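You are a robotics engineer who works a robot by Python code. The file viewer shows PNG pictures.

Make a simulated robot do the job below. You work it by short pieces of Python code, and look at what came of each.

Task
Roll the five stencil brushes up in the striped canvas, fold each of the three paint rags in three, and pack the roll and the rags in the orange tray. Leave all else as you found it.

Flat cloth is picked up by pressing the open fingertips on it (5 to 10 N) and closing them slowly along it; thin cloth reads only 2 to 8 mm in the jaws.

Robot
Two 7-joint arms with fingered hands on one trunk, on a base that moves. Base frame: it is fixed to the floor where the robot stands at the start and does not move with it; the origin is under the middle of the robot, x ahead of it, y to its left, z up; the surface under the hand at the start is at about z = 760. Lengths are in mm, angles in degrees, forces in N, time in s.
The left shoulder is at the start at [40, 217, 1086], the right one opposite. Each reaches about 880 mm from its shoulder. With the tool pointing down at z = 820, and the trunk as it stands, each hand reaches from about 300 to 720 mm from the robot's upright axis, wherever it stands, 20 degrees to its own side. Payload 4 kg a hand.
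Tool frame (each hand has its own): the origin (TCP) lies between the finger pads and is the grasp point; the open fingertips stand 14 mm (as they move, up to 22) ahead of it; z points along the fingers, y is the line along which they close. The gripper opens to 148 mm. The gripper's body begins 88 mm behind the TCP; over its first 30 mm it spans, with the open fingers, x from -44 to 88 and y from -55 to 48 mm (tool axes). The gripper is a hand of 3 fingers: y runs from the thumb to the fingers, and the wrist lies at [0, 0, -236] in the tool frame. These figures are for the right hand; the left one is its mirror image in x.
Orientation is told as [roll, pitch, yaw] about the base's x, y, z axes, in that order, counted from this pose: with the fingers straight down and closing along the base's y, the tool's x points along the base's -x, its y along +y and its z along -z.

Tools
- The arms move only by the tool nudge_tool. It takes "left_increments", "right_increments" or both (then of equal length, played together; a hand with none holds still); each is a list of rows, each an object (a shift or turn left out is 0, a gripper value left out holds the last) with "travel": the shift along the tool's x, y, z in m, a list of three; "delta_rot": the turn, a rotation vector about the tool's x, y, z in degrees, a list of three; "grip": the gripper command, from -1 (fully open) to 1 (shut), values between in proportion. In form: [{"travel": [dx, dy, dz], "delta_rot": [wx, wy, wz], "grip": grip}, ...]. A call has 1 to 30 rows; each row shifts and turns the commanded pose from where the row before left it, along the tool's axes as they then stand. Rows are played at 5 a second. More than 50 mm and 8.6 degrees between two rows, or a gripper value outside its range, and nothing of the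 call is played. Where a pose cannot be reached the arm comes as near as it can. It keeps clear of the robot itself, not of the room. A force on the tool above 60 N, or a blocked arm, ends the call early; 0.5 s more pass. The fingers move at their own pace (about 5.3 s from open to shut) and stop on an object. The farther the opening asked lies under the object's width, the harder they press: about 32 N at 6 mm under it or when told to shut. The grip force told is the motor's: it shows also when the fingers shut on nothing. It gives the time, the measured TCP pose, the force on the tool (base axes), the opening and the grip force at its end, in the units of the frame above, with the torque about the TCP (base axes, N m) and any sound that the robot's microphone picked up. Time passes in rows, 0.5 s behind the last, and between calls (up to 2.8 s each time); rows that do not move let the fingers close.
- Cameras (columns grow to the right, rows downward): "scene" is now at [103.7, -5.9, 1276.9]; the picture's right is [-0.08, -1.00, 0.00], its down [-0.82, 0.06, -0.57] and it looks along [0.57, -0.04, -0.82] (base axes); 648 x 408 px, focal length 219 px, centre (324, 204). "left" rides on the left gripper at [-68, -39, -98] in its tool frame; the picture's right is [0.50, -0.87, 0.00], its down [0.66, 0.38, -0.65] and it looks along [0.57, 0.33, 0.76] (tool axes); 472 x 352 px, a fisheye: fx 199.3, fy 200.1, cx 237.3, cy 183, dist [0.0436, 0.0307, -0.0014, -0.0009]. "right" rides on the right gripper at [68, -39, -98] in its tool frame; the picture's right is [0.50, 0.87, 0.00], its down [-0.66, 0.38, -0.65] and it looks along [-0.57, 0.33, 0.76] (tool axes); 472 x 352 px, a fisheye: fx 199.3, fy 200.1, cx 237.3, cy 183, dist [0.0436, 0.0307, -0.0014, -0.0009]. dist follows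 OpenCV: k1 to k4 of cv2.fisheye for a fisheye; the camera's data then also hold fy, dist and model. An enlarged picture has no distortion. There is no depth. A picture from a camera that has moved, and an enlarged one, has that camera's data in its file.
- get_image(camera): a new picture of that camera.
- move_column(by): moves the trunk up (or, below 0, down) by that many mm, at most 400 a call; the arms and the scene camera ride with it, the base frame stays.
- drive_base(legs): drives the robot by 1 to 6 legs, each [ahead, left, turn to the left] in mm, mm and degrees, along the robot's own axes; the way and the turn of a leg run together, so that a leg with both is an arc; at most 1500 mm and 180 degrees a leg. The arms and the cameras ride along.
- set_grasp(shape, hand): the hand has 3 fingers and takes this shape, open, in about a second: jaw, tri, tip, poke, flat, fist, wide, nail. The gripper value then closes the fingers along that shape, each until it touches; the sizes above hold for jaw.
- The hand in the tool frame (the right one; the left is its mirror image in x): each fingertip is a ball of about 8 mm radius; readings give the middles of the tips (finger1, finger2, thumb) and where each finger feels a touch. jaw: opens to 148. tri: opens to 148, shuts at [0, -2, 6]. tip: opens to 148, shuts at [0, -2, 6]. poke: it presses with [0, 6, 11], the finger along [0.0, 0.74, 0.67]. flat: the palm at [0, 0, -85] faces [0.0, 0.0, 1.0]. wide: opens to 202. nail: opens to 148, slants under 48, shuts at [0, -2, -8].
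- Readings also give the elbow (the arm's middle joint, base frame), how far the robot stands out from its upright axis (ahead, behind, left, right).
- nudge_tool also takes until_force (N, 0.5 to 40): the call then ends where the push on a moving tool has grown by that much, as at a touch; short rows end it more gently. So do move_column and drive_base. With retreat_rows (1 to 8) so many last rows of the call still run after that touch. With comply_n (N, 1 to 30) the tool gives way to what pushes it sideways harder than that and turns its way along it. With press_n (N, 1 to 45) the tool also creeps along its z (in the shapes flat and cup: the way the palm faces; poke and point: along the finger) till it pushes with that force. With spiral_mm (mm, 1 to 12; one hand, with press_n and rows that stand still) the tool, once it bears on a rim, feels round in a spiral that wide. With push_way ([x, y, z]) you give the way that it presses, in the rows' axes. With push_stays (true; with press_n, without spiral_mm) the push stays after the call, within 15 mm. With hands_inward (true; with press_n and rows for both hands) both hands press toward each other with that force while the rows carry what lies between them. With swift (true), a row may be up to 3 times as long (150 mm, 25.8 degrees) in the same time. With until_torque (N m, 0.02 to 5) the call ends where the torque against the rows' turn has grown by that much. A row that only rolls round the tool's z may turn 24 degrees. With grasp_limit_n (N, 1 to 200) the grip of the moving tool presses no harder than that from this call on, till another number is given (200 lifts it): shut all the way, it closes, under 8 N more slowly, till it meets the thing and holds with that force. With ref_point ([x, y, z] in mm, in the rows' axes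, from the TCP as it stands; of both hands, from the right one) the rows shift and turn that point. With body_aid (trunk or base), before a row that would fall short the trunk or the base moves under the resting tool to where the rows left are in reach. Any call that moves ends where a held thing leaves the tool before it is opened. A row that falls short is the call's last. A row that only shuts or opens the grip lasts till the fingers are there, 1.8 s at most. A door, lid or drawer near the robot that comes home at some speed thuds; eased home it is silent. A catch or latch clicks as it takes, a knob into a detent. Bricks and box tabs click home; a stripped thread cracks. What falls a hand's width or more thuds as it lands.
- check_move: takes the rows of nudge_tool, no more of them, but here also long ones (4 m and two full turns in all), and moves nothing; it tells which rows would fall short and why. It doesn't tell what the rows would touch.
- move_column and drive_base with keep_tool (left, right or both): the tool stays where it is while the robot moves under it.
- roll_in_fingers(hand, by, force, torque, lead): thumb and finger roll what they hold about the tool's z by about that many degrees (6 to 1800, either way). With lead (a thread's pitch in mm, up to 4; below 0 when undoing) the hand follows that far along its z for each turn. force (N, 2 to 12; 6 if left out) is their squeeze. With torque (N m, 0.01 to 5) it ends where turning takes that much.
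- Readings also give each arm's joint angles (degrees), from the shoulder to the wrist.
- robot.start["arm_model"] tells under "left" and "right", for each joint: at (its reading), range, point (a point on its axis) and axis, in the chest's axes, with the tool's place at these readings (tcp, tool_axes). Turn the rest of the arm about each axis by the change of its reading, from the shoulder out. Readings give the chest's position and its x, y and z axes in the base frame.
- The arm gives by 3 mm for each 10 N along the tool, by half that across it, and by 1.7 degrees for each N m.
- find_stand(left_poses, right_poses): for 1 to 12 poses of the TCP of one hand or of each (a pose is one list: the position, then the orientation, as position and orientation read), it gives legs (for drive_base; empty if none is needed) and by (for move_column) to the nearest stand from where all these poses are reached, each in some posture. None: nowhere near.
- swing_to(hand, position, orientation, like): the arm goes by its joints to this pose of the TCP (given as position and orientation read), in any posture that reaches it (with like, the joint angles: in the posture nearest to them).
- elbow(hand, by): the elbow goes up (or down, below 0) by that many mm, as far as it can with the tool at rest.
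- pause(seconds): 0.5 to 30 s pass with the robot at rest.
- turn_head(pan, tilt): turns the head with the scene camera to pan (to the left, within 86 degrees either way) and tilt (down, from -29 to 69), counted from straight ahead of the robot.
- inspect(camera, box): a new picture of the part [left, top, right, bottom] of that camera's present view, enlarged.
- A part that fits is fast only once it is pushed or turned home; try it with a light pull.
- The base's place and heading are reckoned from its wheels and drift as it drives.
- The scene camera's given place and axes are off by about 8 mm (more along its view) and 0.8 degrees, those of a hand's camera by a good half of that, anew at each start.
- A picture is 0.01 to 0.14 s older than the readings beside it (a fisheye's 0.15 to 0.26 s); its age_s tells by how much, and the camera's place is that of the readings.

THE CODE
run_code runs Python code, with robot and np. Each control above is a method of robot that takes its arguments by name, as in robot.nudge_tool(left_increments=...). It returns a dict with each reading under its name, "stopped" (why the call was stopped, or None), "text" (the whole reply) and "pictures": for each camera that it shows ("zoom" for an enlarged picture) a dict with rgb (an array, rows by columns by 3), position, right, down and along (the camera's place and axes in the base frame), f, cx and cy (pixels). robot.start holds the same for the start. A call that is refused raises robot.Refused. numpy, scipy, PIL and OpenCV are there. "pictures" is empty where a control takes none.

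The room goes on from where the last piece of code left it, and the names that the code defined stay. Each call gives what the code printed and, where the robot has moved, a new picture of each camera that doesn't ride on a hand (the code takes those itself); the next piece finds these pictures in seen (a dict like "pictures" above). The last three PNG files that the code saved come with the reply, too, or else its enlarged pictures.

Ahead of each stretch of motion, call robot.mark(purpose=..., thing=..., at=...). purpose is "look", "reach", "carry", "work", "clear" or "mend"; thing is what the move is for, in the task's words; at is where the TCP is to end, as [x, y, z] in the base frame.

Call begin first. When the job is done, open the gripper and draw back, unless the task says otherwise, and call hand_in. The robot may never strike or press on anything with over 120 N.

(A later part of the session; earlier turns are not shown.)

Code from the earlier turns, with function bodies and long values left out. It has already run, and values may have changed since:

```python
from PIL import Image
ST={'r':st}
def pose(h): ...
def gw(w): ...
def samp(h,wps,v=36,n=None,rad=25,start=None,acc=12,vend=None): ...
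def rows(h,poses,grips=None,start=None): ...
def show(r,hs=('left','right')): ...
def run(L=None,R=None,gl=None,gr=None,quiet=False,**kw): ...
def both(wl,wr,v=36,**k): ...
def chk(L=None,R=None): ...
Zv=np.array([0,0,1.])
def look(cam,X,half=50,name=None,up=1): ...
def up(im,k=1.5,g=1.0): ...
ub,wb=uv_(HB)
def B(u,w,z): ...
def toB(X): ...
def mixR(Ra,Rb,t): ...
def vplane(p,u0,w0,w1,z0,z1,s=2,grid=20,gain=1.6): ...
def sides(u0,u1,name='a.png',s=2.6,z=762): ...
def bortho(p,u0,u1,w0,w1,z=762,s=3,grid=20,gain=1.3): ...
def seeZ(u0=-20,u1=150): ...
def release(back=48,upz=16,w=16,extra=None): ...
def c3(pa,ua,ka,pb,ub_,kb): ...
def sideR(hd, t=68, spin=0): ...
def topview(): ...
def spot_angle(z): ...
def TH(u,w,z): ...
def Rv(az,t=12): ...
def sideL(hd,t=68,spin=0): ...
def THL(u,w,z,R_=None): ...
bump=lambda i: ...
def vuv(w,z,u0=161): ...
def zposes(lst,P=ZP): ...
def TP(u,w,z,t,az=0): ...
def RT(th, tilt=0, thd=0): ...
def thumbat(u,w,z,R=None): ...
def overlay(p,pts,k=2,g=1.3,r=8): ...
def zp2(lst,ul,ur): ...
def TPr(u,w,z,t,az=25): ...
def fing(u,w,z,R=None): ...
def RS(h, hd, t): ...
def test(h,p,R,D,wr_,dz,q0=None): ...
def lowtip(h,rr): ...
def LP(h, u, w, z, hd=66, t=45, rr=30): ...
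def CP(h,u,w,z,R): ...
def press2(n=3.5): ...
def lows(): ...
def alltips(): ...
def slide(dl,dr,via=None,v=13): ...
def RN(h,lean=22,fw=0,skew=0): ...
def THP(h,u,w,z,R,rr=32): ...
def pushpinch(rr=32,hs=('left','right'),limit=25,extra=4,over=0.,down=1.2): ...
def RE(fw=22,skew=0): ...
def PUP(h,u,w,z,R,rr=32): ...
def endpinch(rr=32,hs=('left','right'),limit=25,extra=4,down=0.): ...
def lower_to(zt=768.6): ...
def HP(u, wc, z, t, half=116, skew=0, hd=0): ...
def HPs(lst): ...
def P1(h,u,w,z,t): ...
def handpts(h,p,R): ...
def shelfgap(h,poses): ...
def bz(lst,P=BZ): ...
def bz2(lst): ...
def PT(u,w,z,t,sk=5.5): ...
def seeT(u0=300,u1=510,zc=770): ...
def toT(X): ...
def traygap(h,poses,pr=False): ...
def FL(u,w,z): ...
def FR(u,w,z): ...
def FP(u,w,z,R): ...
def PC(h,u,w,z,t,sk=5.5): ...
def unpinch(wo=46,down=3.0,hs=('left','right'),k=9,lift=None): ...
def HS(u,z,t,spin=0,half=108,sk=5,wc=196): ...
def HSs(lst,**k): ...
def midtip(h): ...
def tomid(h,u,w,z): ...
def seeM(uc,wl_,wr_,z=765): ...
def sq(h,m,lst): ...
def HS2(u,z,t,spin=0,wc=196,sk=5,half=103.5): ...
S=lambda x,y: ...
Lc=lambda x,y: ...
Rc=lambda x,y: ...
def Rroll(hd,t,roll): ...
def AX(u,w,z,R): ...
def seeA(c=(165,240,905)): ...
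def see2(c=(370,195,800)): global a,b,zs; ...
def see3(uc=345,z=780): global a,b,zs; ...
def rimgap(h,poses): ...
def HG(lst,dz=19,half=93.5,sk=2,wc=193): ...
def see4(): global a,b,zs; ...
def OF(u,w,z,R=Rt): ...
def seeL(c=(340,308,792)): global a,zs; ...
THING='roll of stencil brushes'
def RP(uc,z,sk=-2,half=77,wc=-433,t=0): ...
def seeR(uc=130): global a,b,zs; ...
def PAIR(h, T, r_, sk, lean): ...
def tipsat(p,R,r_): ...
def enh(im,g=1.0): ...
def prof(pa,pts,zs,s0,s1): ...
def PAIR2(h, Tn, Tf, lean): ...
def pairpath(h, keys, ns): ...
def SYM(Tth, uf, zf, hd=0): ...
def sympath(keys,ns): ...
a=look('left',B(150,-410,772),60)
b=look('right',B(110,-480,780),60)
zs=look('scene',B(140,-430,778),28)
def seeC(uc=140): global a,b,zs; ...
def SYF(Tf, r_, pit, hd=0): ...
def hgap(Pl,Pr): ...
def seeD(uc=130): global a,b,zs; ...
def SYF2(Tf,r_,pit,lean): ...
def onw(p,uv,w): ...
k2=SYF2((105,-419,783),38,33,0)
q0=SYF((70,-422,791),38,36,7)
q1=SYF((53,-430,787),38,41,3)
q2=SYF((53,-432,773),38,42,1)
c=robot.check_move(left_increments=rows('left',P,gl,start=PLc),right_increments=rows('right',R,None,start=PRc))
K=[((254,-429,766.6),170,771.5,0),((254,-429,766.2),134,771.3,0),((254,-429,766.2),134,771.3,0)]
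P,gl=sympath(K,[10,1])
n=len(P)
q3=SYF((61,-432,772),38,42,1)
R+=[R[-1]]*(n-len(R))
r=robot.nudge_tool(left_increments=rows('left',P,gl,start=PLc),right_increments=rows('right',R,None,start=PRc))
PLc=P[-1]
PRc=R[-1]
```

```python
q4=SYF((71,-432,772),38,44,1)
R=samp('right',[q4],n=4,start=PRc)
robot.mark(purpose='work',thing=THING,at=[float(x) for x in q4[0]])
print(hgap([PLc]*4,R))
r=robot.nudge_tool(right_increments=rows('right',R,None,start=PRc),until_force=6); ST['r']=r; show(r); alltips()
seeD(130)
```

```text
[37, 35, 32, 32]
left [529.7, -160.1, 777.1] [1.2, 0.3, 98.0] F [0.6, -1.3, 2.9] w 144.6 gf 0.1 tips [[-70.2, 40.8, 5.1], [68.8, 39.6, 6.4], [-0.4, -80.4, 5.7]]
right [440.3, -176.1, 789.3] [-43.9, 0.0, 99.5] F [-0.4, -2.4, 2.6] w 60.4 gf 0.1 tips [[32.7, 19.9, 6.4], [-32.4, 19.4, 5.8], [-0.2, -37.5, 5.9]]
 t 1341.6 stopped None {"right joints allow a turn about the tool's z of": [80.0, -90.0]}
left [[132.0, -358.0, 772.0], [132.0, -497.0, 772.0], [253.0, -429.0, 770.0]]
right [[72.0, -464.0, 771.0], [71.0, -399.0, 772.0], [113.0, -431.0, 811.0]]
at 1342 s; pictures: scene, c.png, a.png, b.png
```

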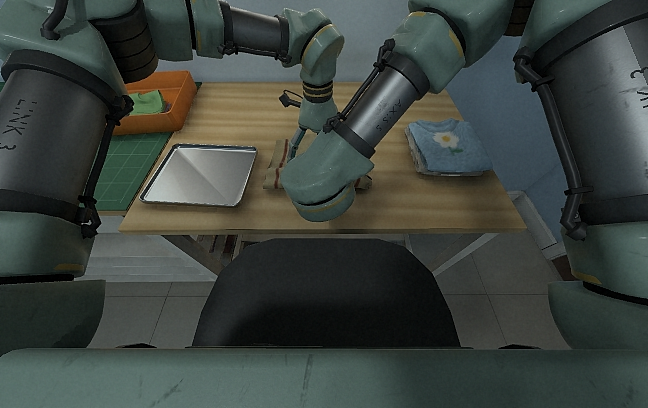

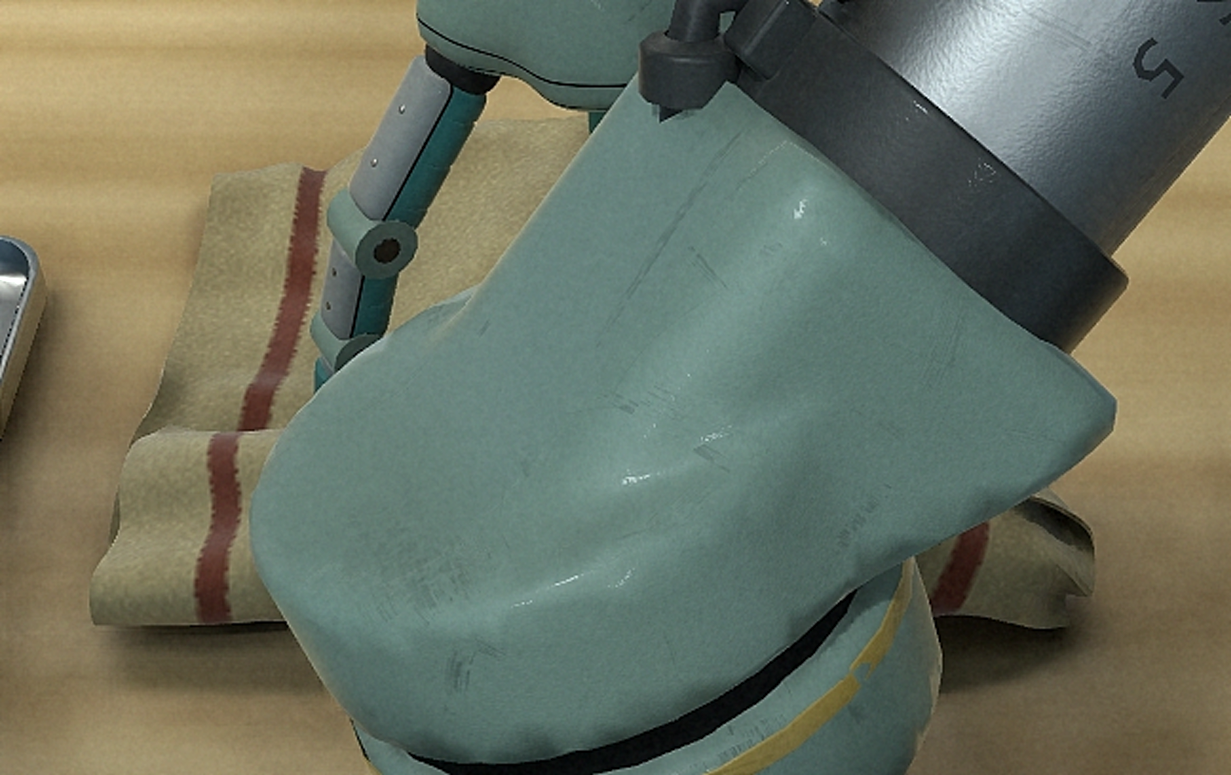

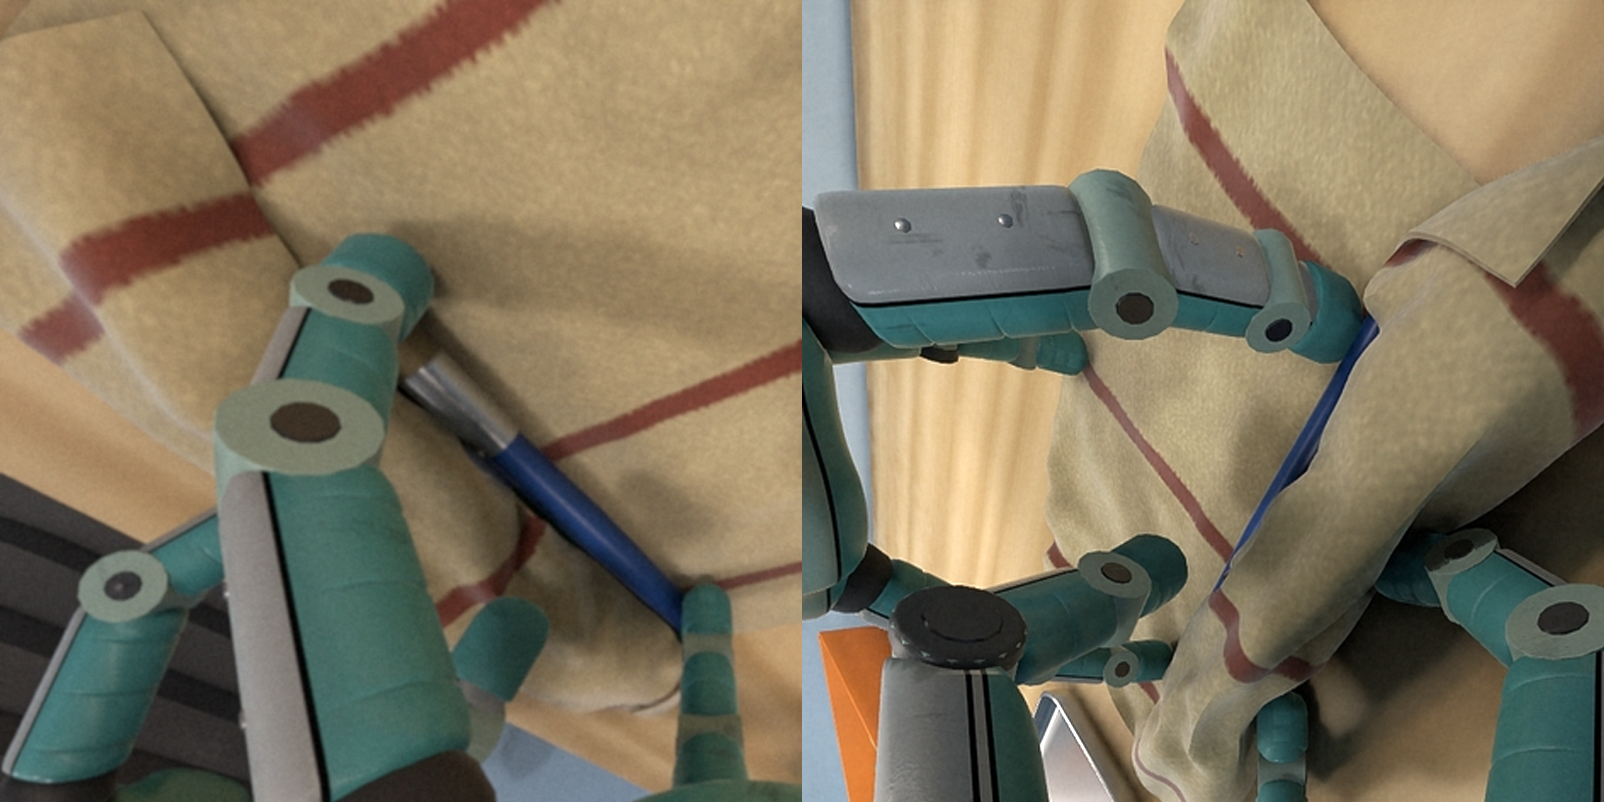

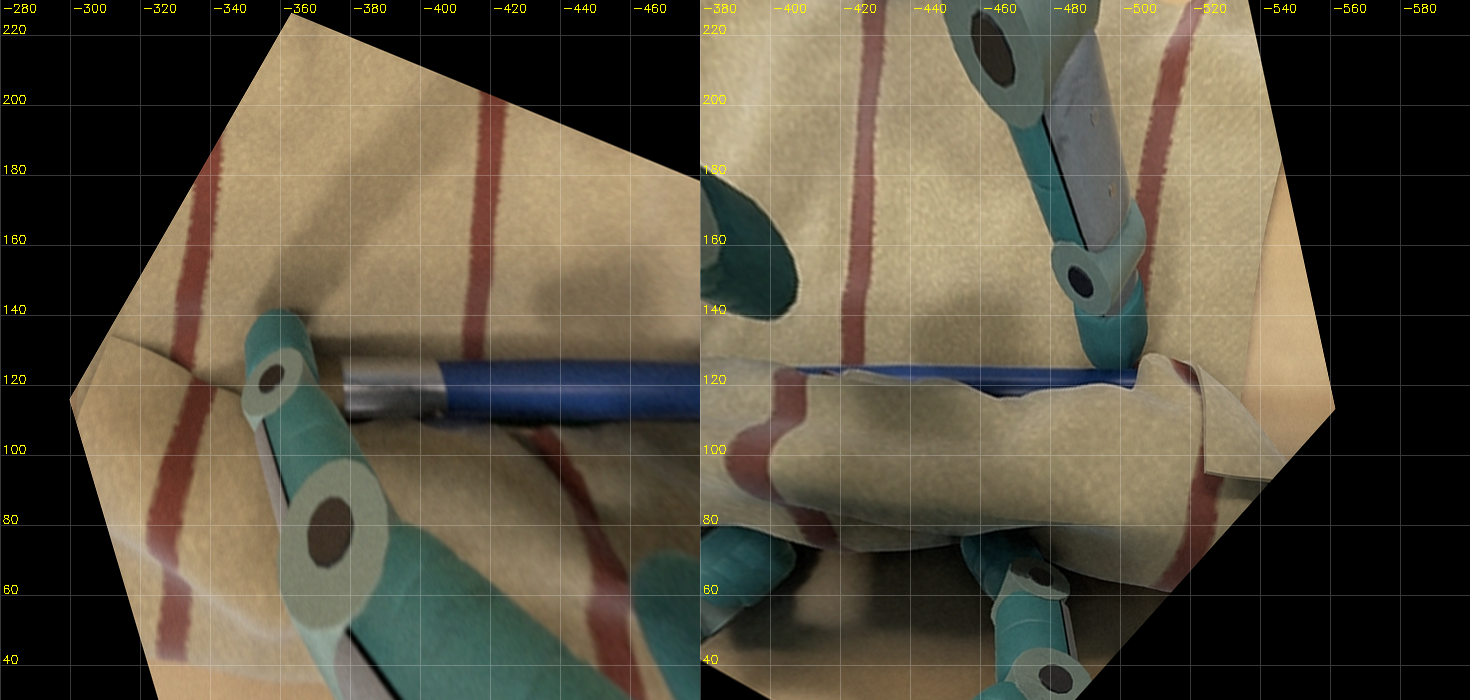

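```python
pl,Rl=pose('left'); pr,Rr=pose('right')
HL=AX(205,-330,835,RT(0,0,0))
wl=[(pl+Zv*30+ub*12,Rl),(pl+Zv*58+ub*22+wb*30,Rl),HL]
HR=AX(98,-432,835,RT(0,10,0))
wr=[(pr-ub*18+Zv*6,Rr),(pr-ub*26+Zv*48,mixR(Rr,HR[1],0.15)),HR]
L,R=both(wl,wr,v=16,rad=16,acc=6); n=len(L); print(n,hgap(L,R)); chk(L,R)
gl=[None]*2+[gw(40)]*(n-2)
gr=[None]*5+[gw(46)]*(n-5)
robot.mark(purpose='reach',thing=THING,at=[float(x) for x in HR[0]])
r=run(L,R,gl,gr); alltips()
seeD(140)
```

```text
16 [31, 41, 52, 55, 58, 57, 56, 54, 53, 52, 44, 40, 39, 42, 46, 47]
every row is in reach
left fingertips at the last pose, as now bent (base frame): [[498.0, 5.0, 834.0], [519.0, -133.0, 834.0], [627.0, -47.0, 833.0]]
right fingertips at the last pose, as now bent (base frame): [[443.0, -210.0, 832.0], [434.0, -145.0, 832.0], [494.0, -169.0, 842.0]]
left [547.9, -58.8, 839.7] [0.4, 0.0, 98.5] F [0.4, -2.0, -0.3] w 39.4 gf 0.0 tips [[-24.2, 13.8, 6.1], [23.8, 14.3, 6.4], [-0.4, -28.1, 5.8]]
right [455.8, -174.8, 841.8] [-10.1, -0.2, 98.3] F [-0.7, -1.0, 0.1] w 45.0 gf 0.0 tips [[25.9, 15.2, 5.8], [-26.9, 14.9, 6.3], [0.0, -30.8, 5.8]]
 t 1346.6 stopped None {"left joints allow a turn about the tool's z of": [190.0, -150.0], "right joints allow a turn about the tool's z of": [110.0, -230.0]}
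left [[191.0, -307.0, 834.0], [191.0, -355.0, 833.0], [233.0, -331.0, 834.0]]
right [[83.0, -458.0, 833.0], [83.0, -406.0, 833.0], [128.0, -433.0, 841.0]]
at 1347 s; pictures: scene, c.png, a.png, b.png
```

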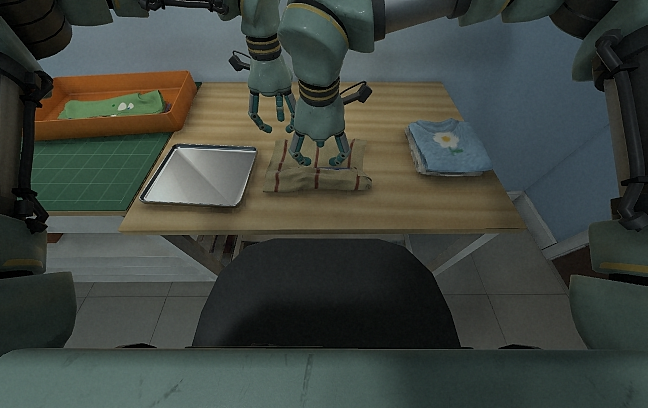

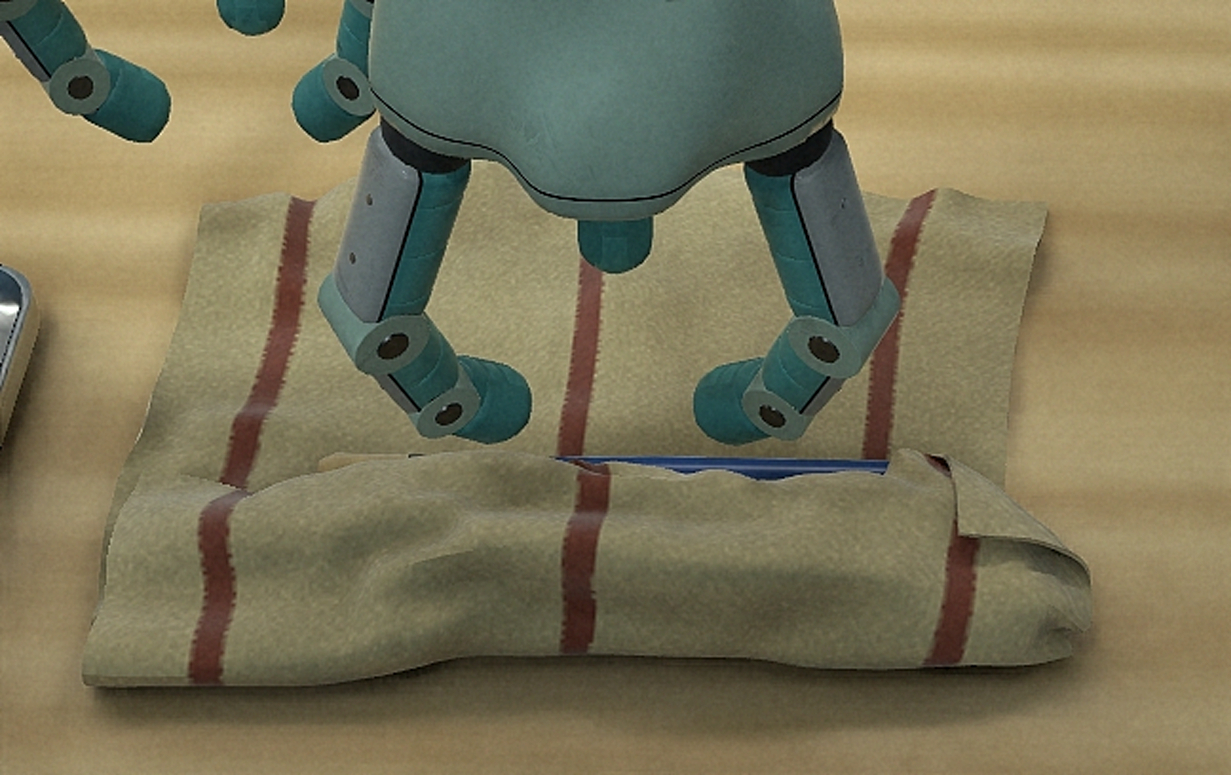

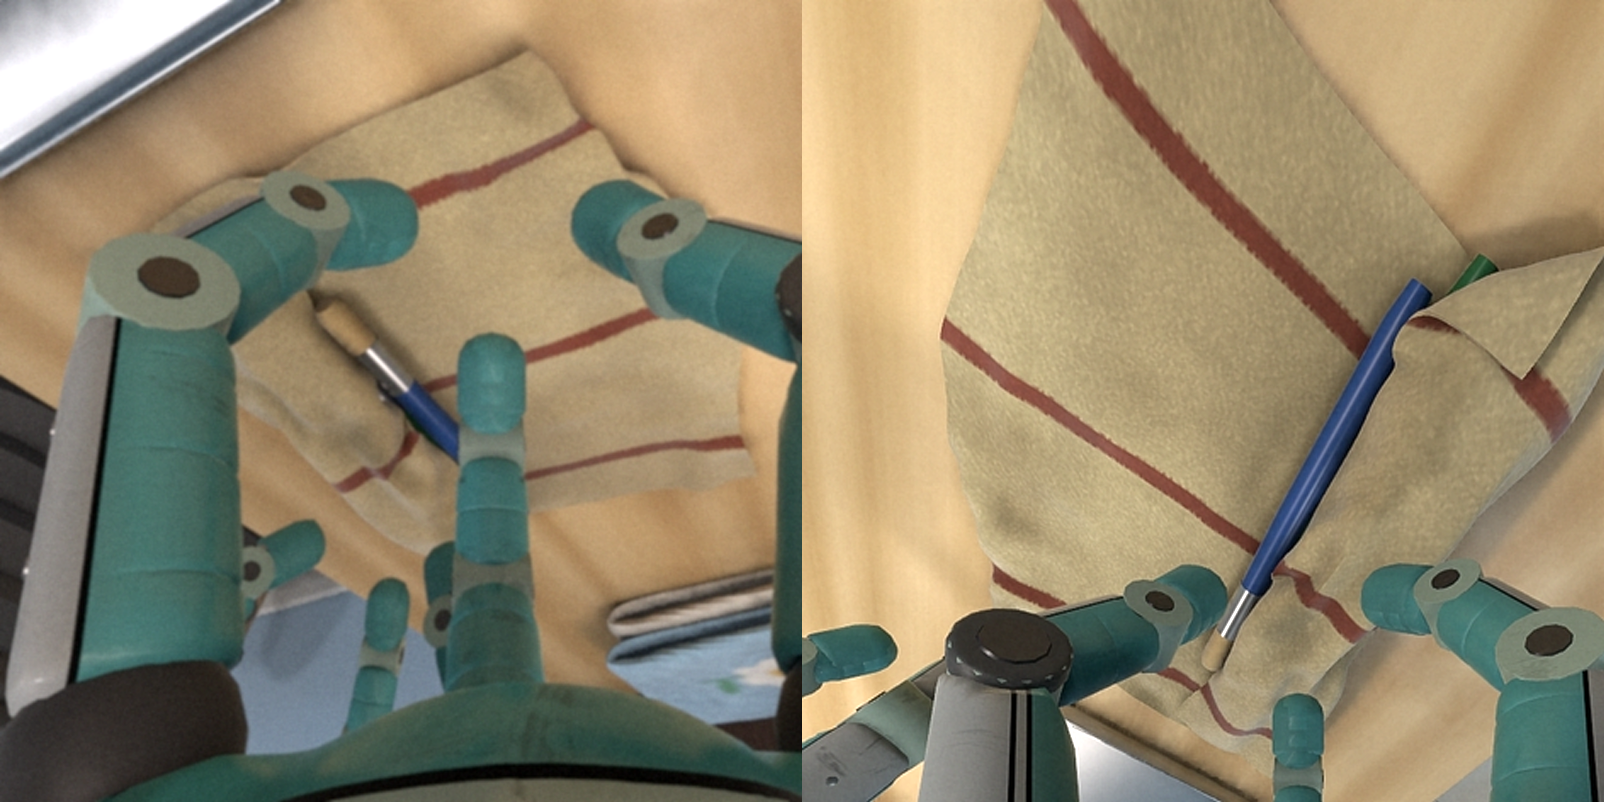

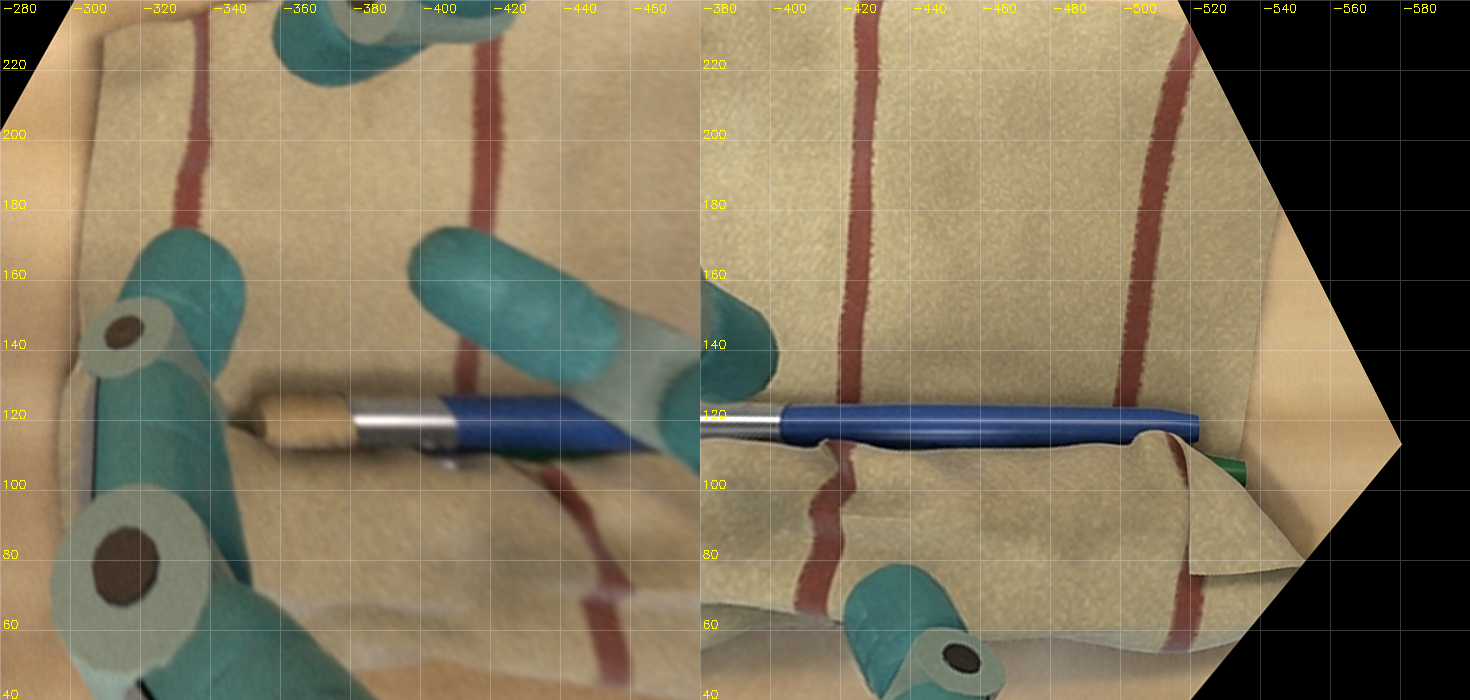

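```python
print(prof(b,[Rc(*p) for p in [(1282,570),(1298,578),(1305,595),(1322,608),(1335,622),(1360,635)]],zs,S(588,470),S(577,650)))
print(prof(a,[Lc(*p) for p in [(415,435),(405,452),(385,468),(365,476),(342,490)]],zs,S(588,470),S(577,650)))
a3=look('right',B(95,-450,780),55); Image.fromarray(up(a3['rgb'],2.4,1.35)).save('a.png')
```

```text
[[ 111. -426.  780.]
 [ 104. -425.  778.]
 [  99. -426.  790.]
 [  91. -426.  792.]
 [  85. -426.  797.]
 [  73. -426.  794.]]
[[ 115. -426.  780.]
 [ 110. -426.  787.]
 [ 100. -426.  792.]
 [  90. -426.  793.]
 [  78. -426.  796.]]
at 1347 s; pictures: a.png
```

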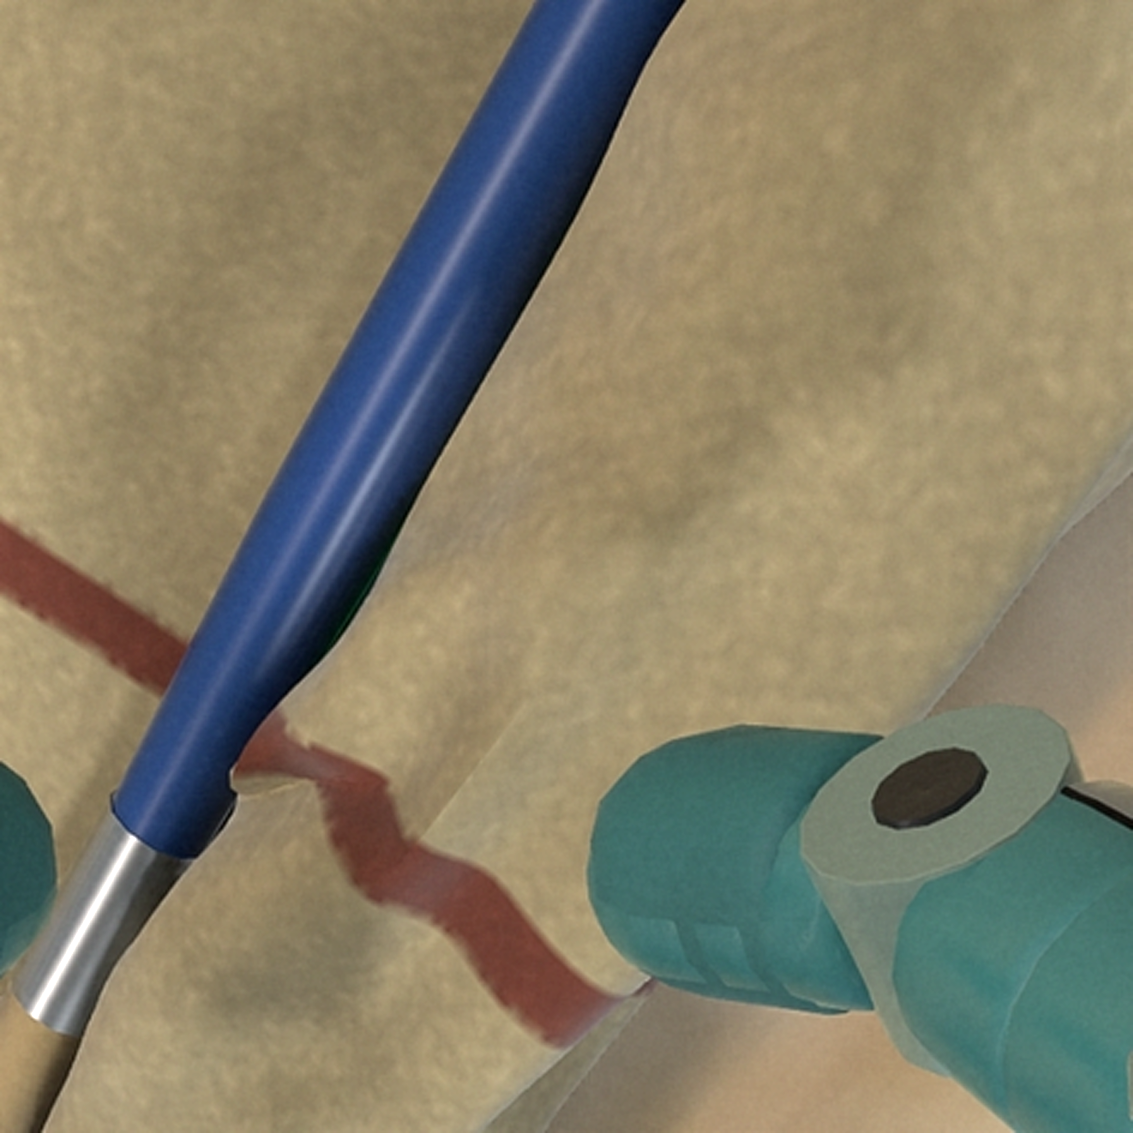

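```python
s0,r0=SYM((101,-430,815),48,799); s1,r1=SYM((100,-430,799.5),47,783)
R=samp('right',[s0,s1],v=8,acc=4,rad=6); n=len(R)
K=[((100,-430,799.5),47,783,0),((100,-430,799.5),68,789,0),((99,-430,800),87,798,0)]
P,g=sympath(K,[6,5])
gr=[gw(2*r1-16)]*n+g[:-1]+[1]*5; R=R+P+[P[-1]]*4
chk(None,R)
robot.mark(purpose='reach',thing=THING,at=[float(x) for x in P[-1][0]])
r=run(None,R,None,gr,grasp_limit_n=15); alltips()
seeD(120)
```

```text
every row is in reach
right fingertips at the last pose, as now bent (base frame): [[439.0, -201.0, 795.0], [431.0, -149.0, 795.0], [480.0, -169.0, 803.0]]
right [448.6, -173.1, 804.1] [-9.7, 0.2, 98.3] F [-0.6, -0.7, 0.0] w 10.0 gf 0.1 tips [[7.3, 4.9, 3.5], [-7.6, 4.9, 4.0], [0.2, -10.7, 4.2]]
 t 1351.3 stopped stopped in row 22 (right hand): the held thing left the tool; the commanded pose is now the measured one {"right joints allow a turn about the tool's z of": [140.0, -240.0], 'stopped in row 22 (right hand)': 'the held thing left the tool; the commanded pose is now the measured one'}
left [[191.0, -307.0, 833.0], [191.0, -355.0, 833.0], [233.0, -330.0, 833.0]]
right [[86.0, -437.0, 800.0], [86.0, -422.0, 799.0], [101.0, -430.0, 802.0]]
at 1351 s; pictures: scene, c.png, a.png, b.png
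```

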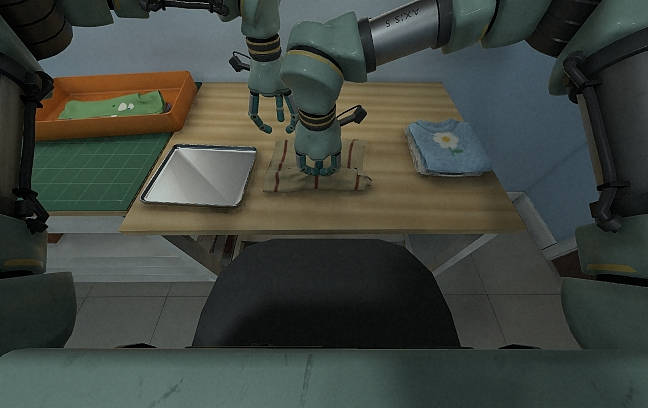

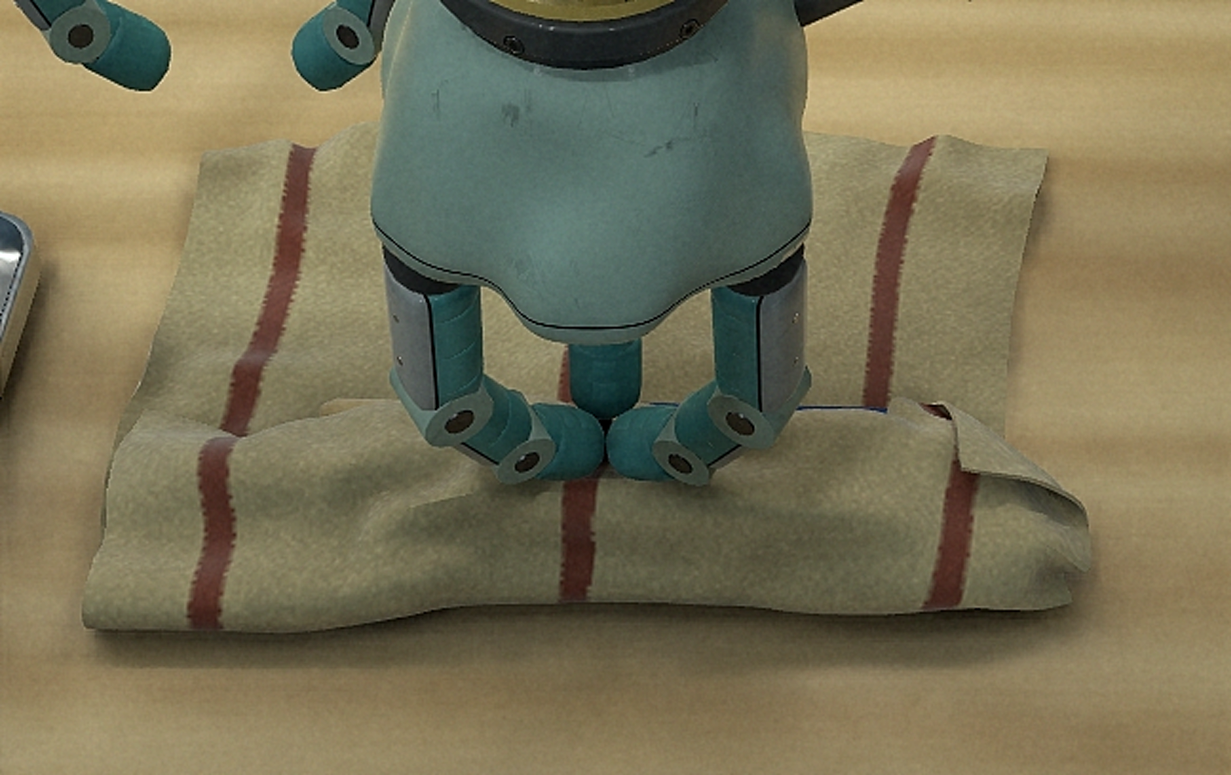

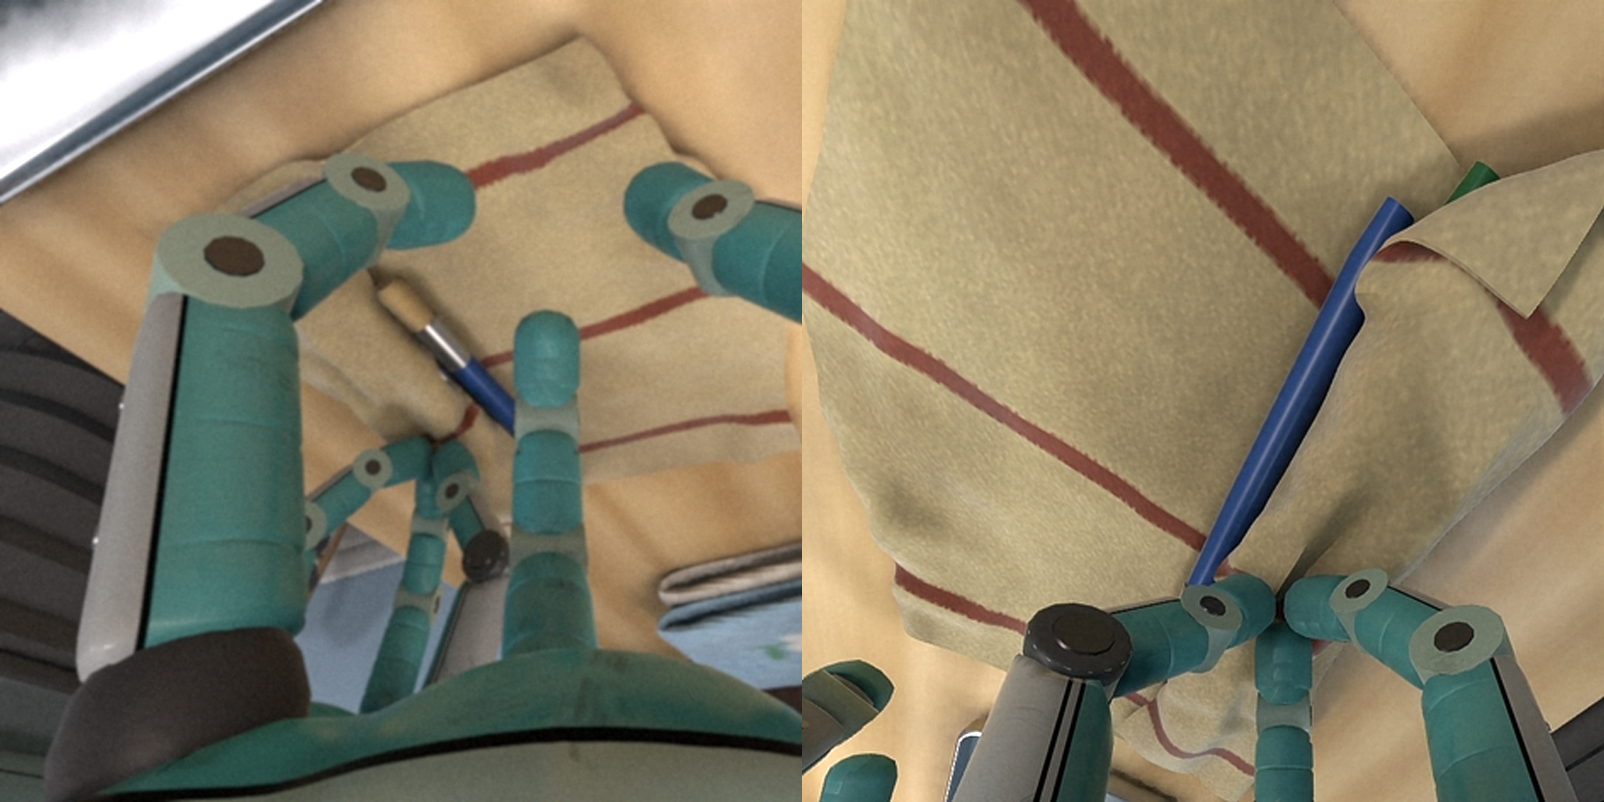

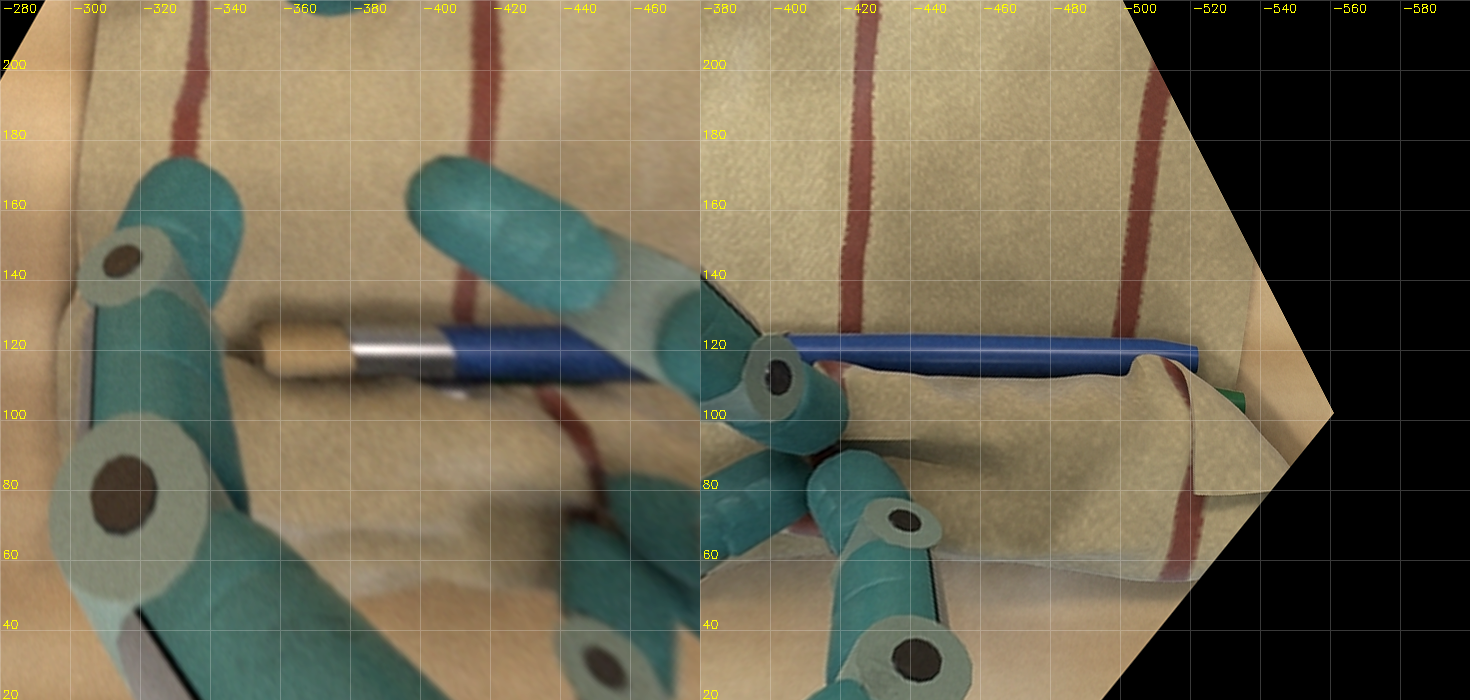

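```python
a3=look('left',B(112,-390,775),32); b3=look('right',B(108,-505,775),45)
Image.fromarray(np.hstack([up(a3['rgb'],1.7,1.35),up(b3['rgb'],1.7,1.35)])).save('a.png')
print(toB(np.array(a3['position'])),toB(np.array(b3['position'])))
```

```text
[ 243.21525001 -261.59014186  937.7861169 ] [ 109.33786833 -498.82568235  910.4067523 ]
at 1351 s; pictures: a.png
```

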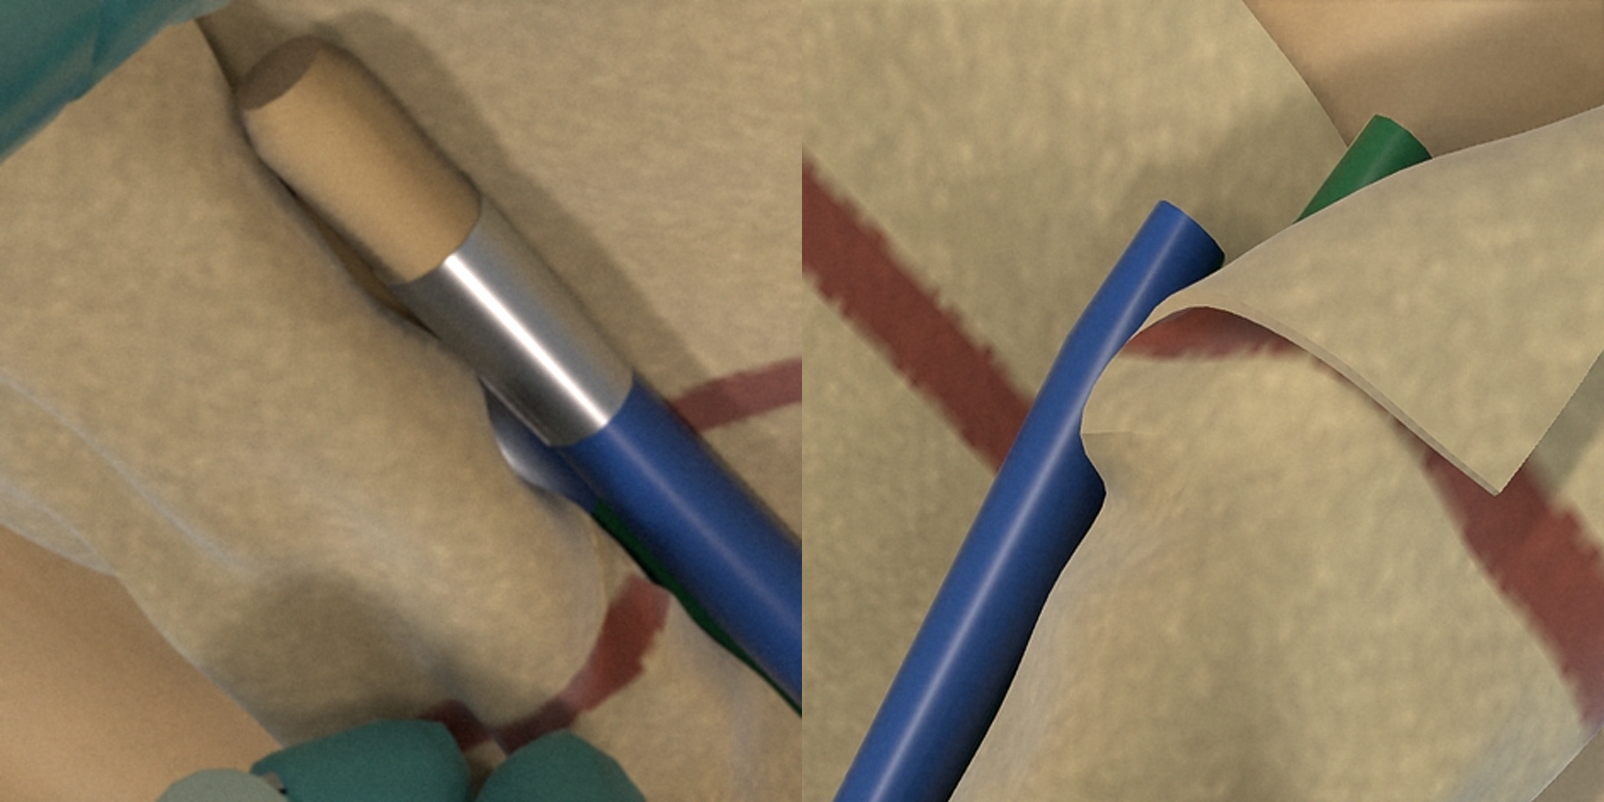

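```python
pr,Rr=pose('right')
g0,rg=PAIR2('right',(111,-553,800),(175,-553,804),3); g1,_=PAIR2('right',(111,-551,771.5),(175,-551,776),3); g2,_=PAIR2('right',(111,-529,771.5),(175,-529,776),3)
R=samp('right',[(pr+Zv*22-wb*10,Rr),(g0[0]+Zv*14,g0[1]),g1],v=18,acc=7,rad=18,vend=1.5); n=len(R)
R2=samp('right',[g2],v=4,acc=3,start=g1)
l0,rl=PAIR2('left',(135,-366,802),(199,-366,798),2)
L=samp('left',[l0],n=n)
print(n,hgap(L,R)); chk(L+[L[-1]]*len(R2),R+R2)
robot.mark(purpose='reach',thing='stencil brush (green), to push it flush',at=[float(x) for x in g1[0]])
r=run(L,R,gw(2*rl-16),gw(2*rg-16)); alltips()
seeD(130)
```

```text
15 [51, 51, 56, 67, 69, 73, 78, 81, 87, 93, 96, 96, 95, 93, 93]
every row is in reach
left fingertips at the last pose, as now bent (base frame): [[508.0, -53.0, 801.0], [491.0, -98.0, 801.0], [538.0, -91.0, 799.0]]
right fingertips at the last pose, as now bent (base frame): [[520.0, -291.0, 775.0], [510.0, -279.0, 773.0], [526.0, -276.0, 775.0]]
left [512.7, -81.4, 806.2] [3.9, 0.1, 68.6] F [1.0, -1.6, -0.2] w 57.2 gf 0.0 tips [[-31.4, 18.1, 6.2], [32.1, 17.6, 5.9], [0.6, -37.1, 6.2]]
right [520.8, -304.2, 781.0] [-1.9, 4.5, 128.1] F [-0.3, -0.5, -0.2] w 56.4 gf 0.0 tips [[32.2, 18.1, 5.8], [-31.9, 17.9, 6.0], [-0.1, -37.9, 6.4]]
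 t 1354.9 stopped None {"left joints allow a turn about the tool's z of": [170.0, -170.0], "right joints allow a turn about the tool's z of": [160.0, -190.0]}
left [[166.0, -312.0, 801.0], [135.0, -367.0, 802.0], [198.0, -367.0, 797.0]]
right [[143.0, -607.0, 777.0], [112.0, -552.0, 772.0], [176.0, -551.0, 776.0]]
at 1359 s; pictures: scene, c.png, a.png, b.png
```

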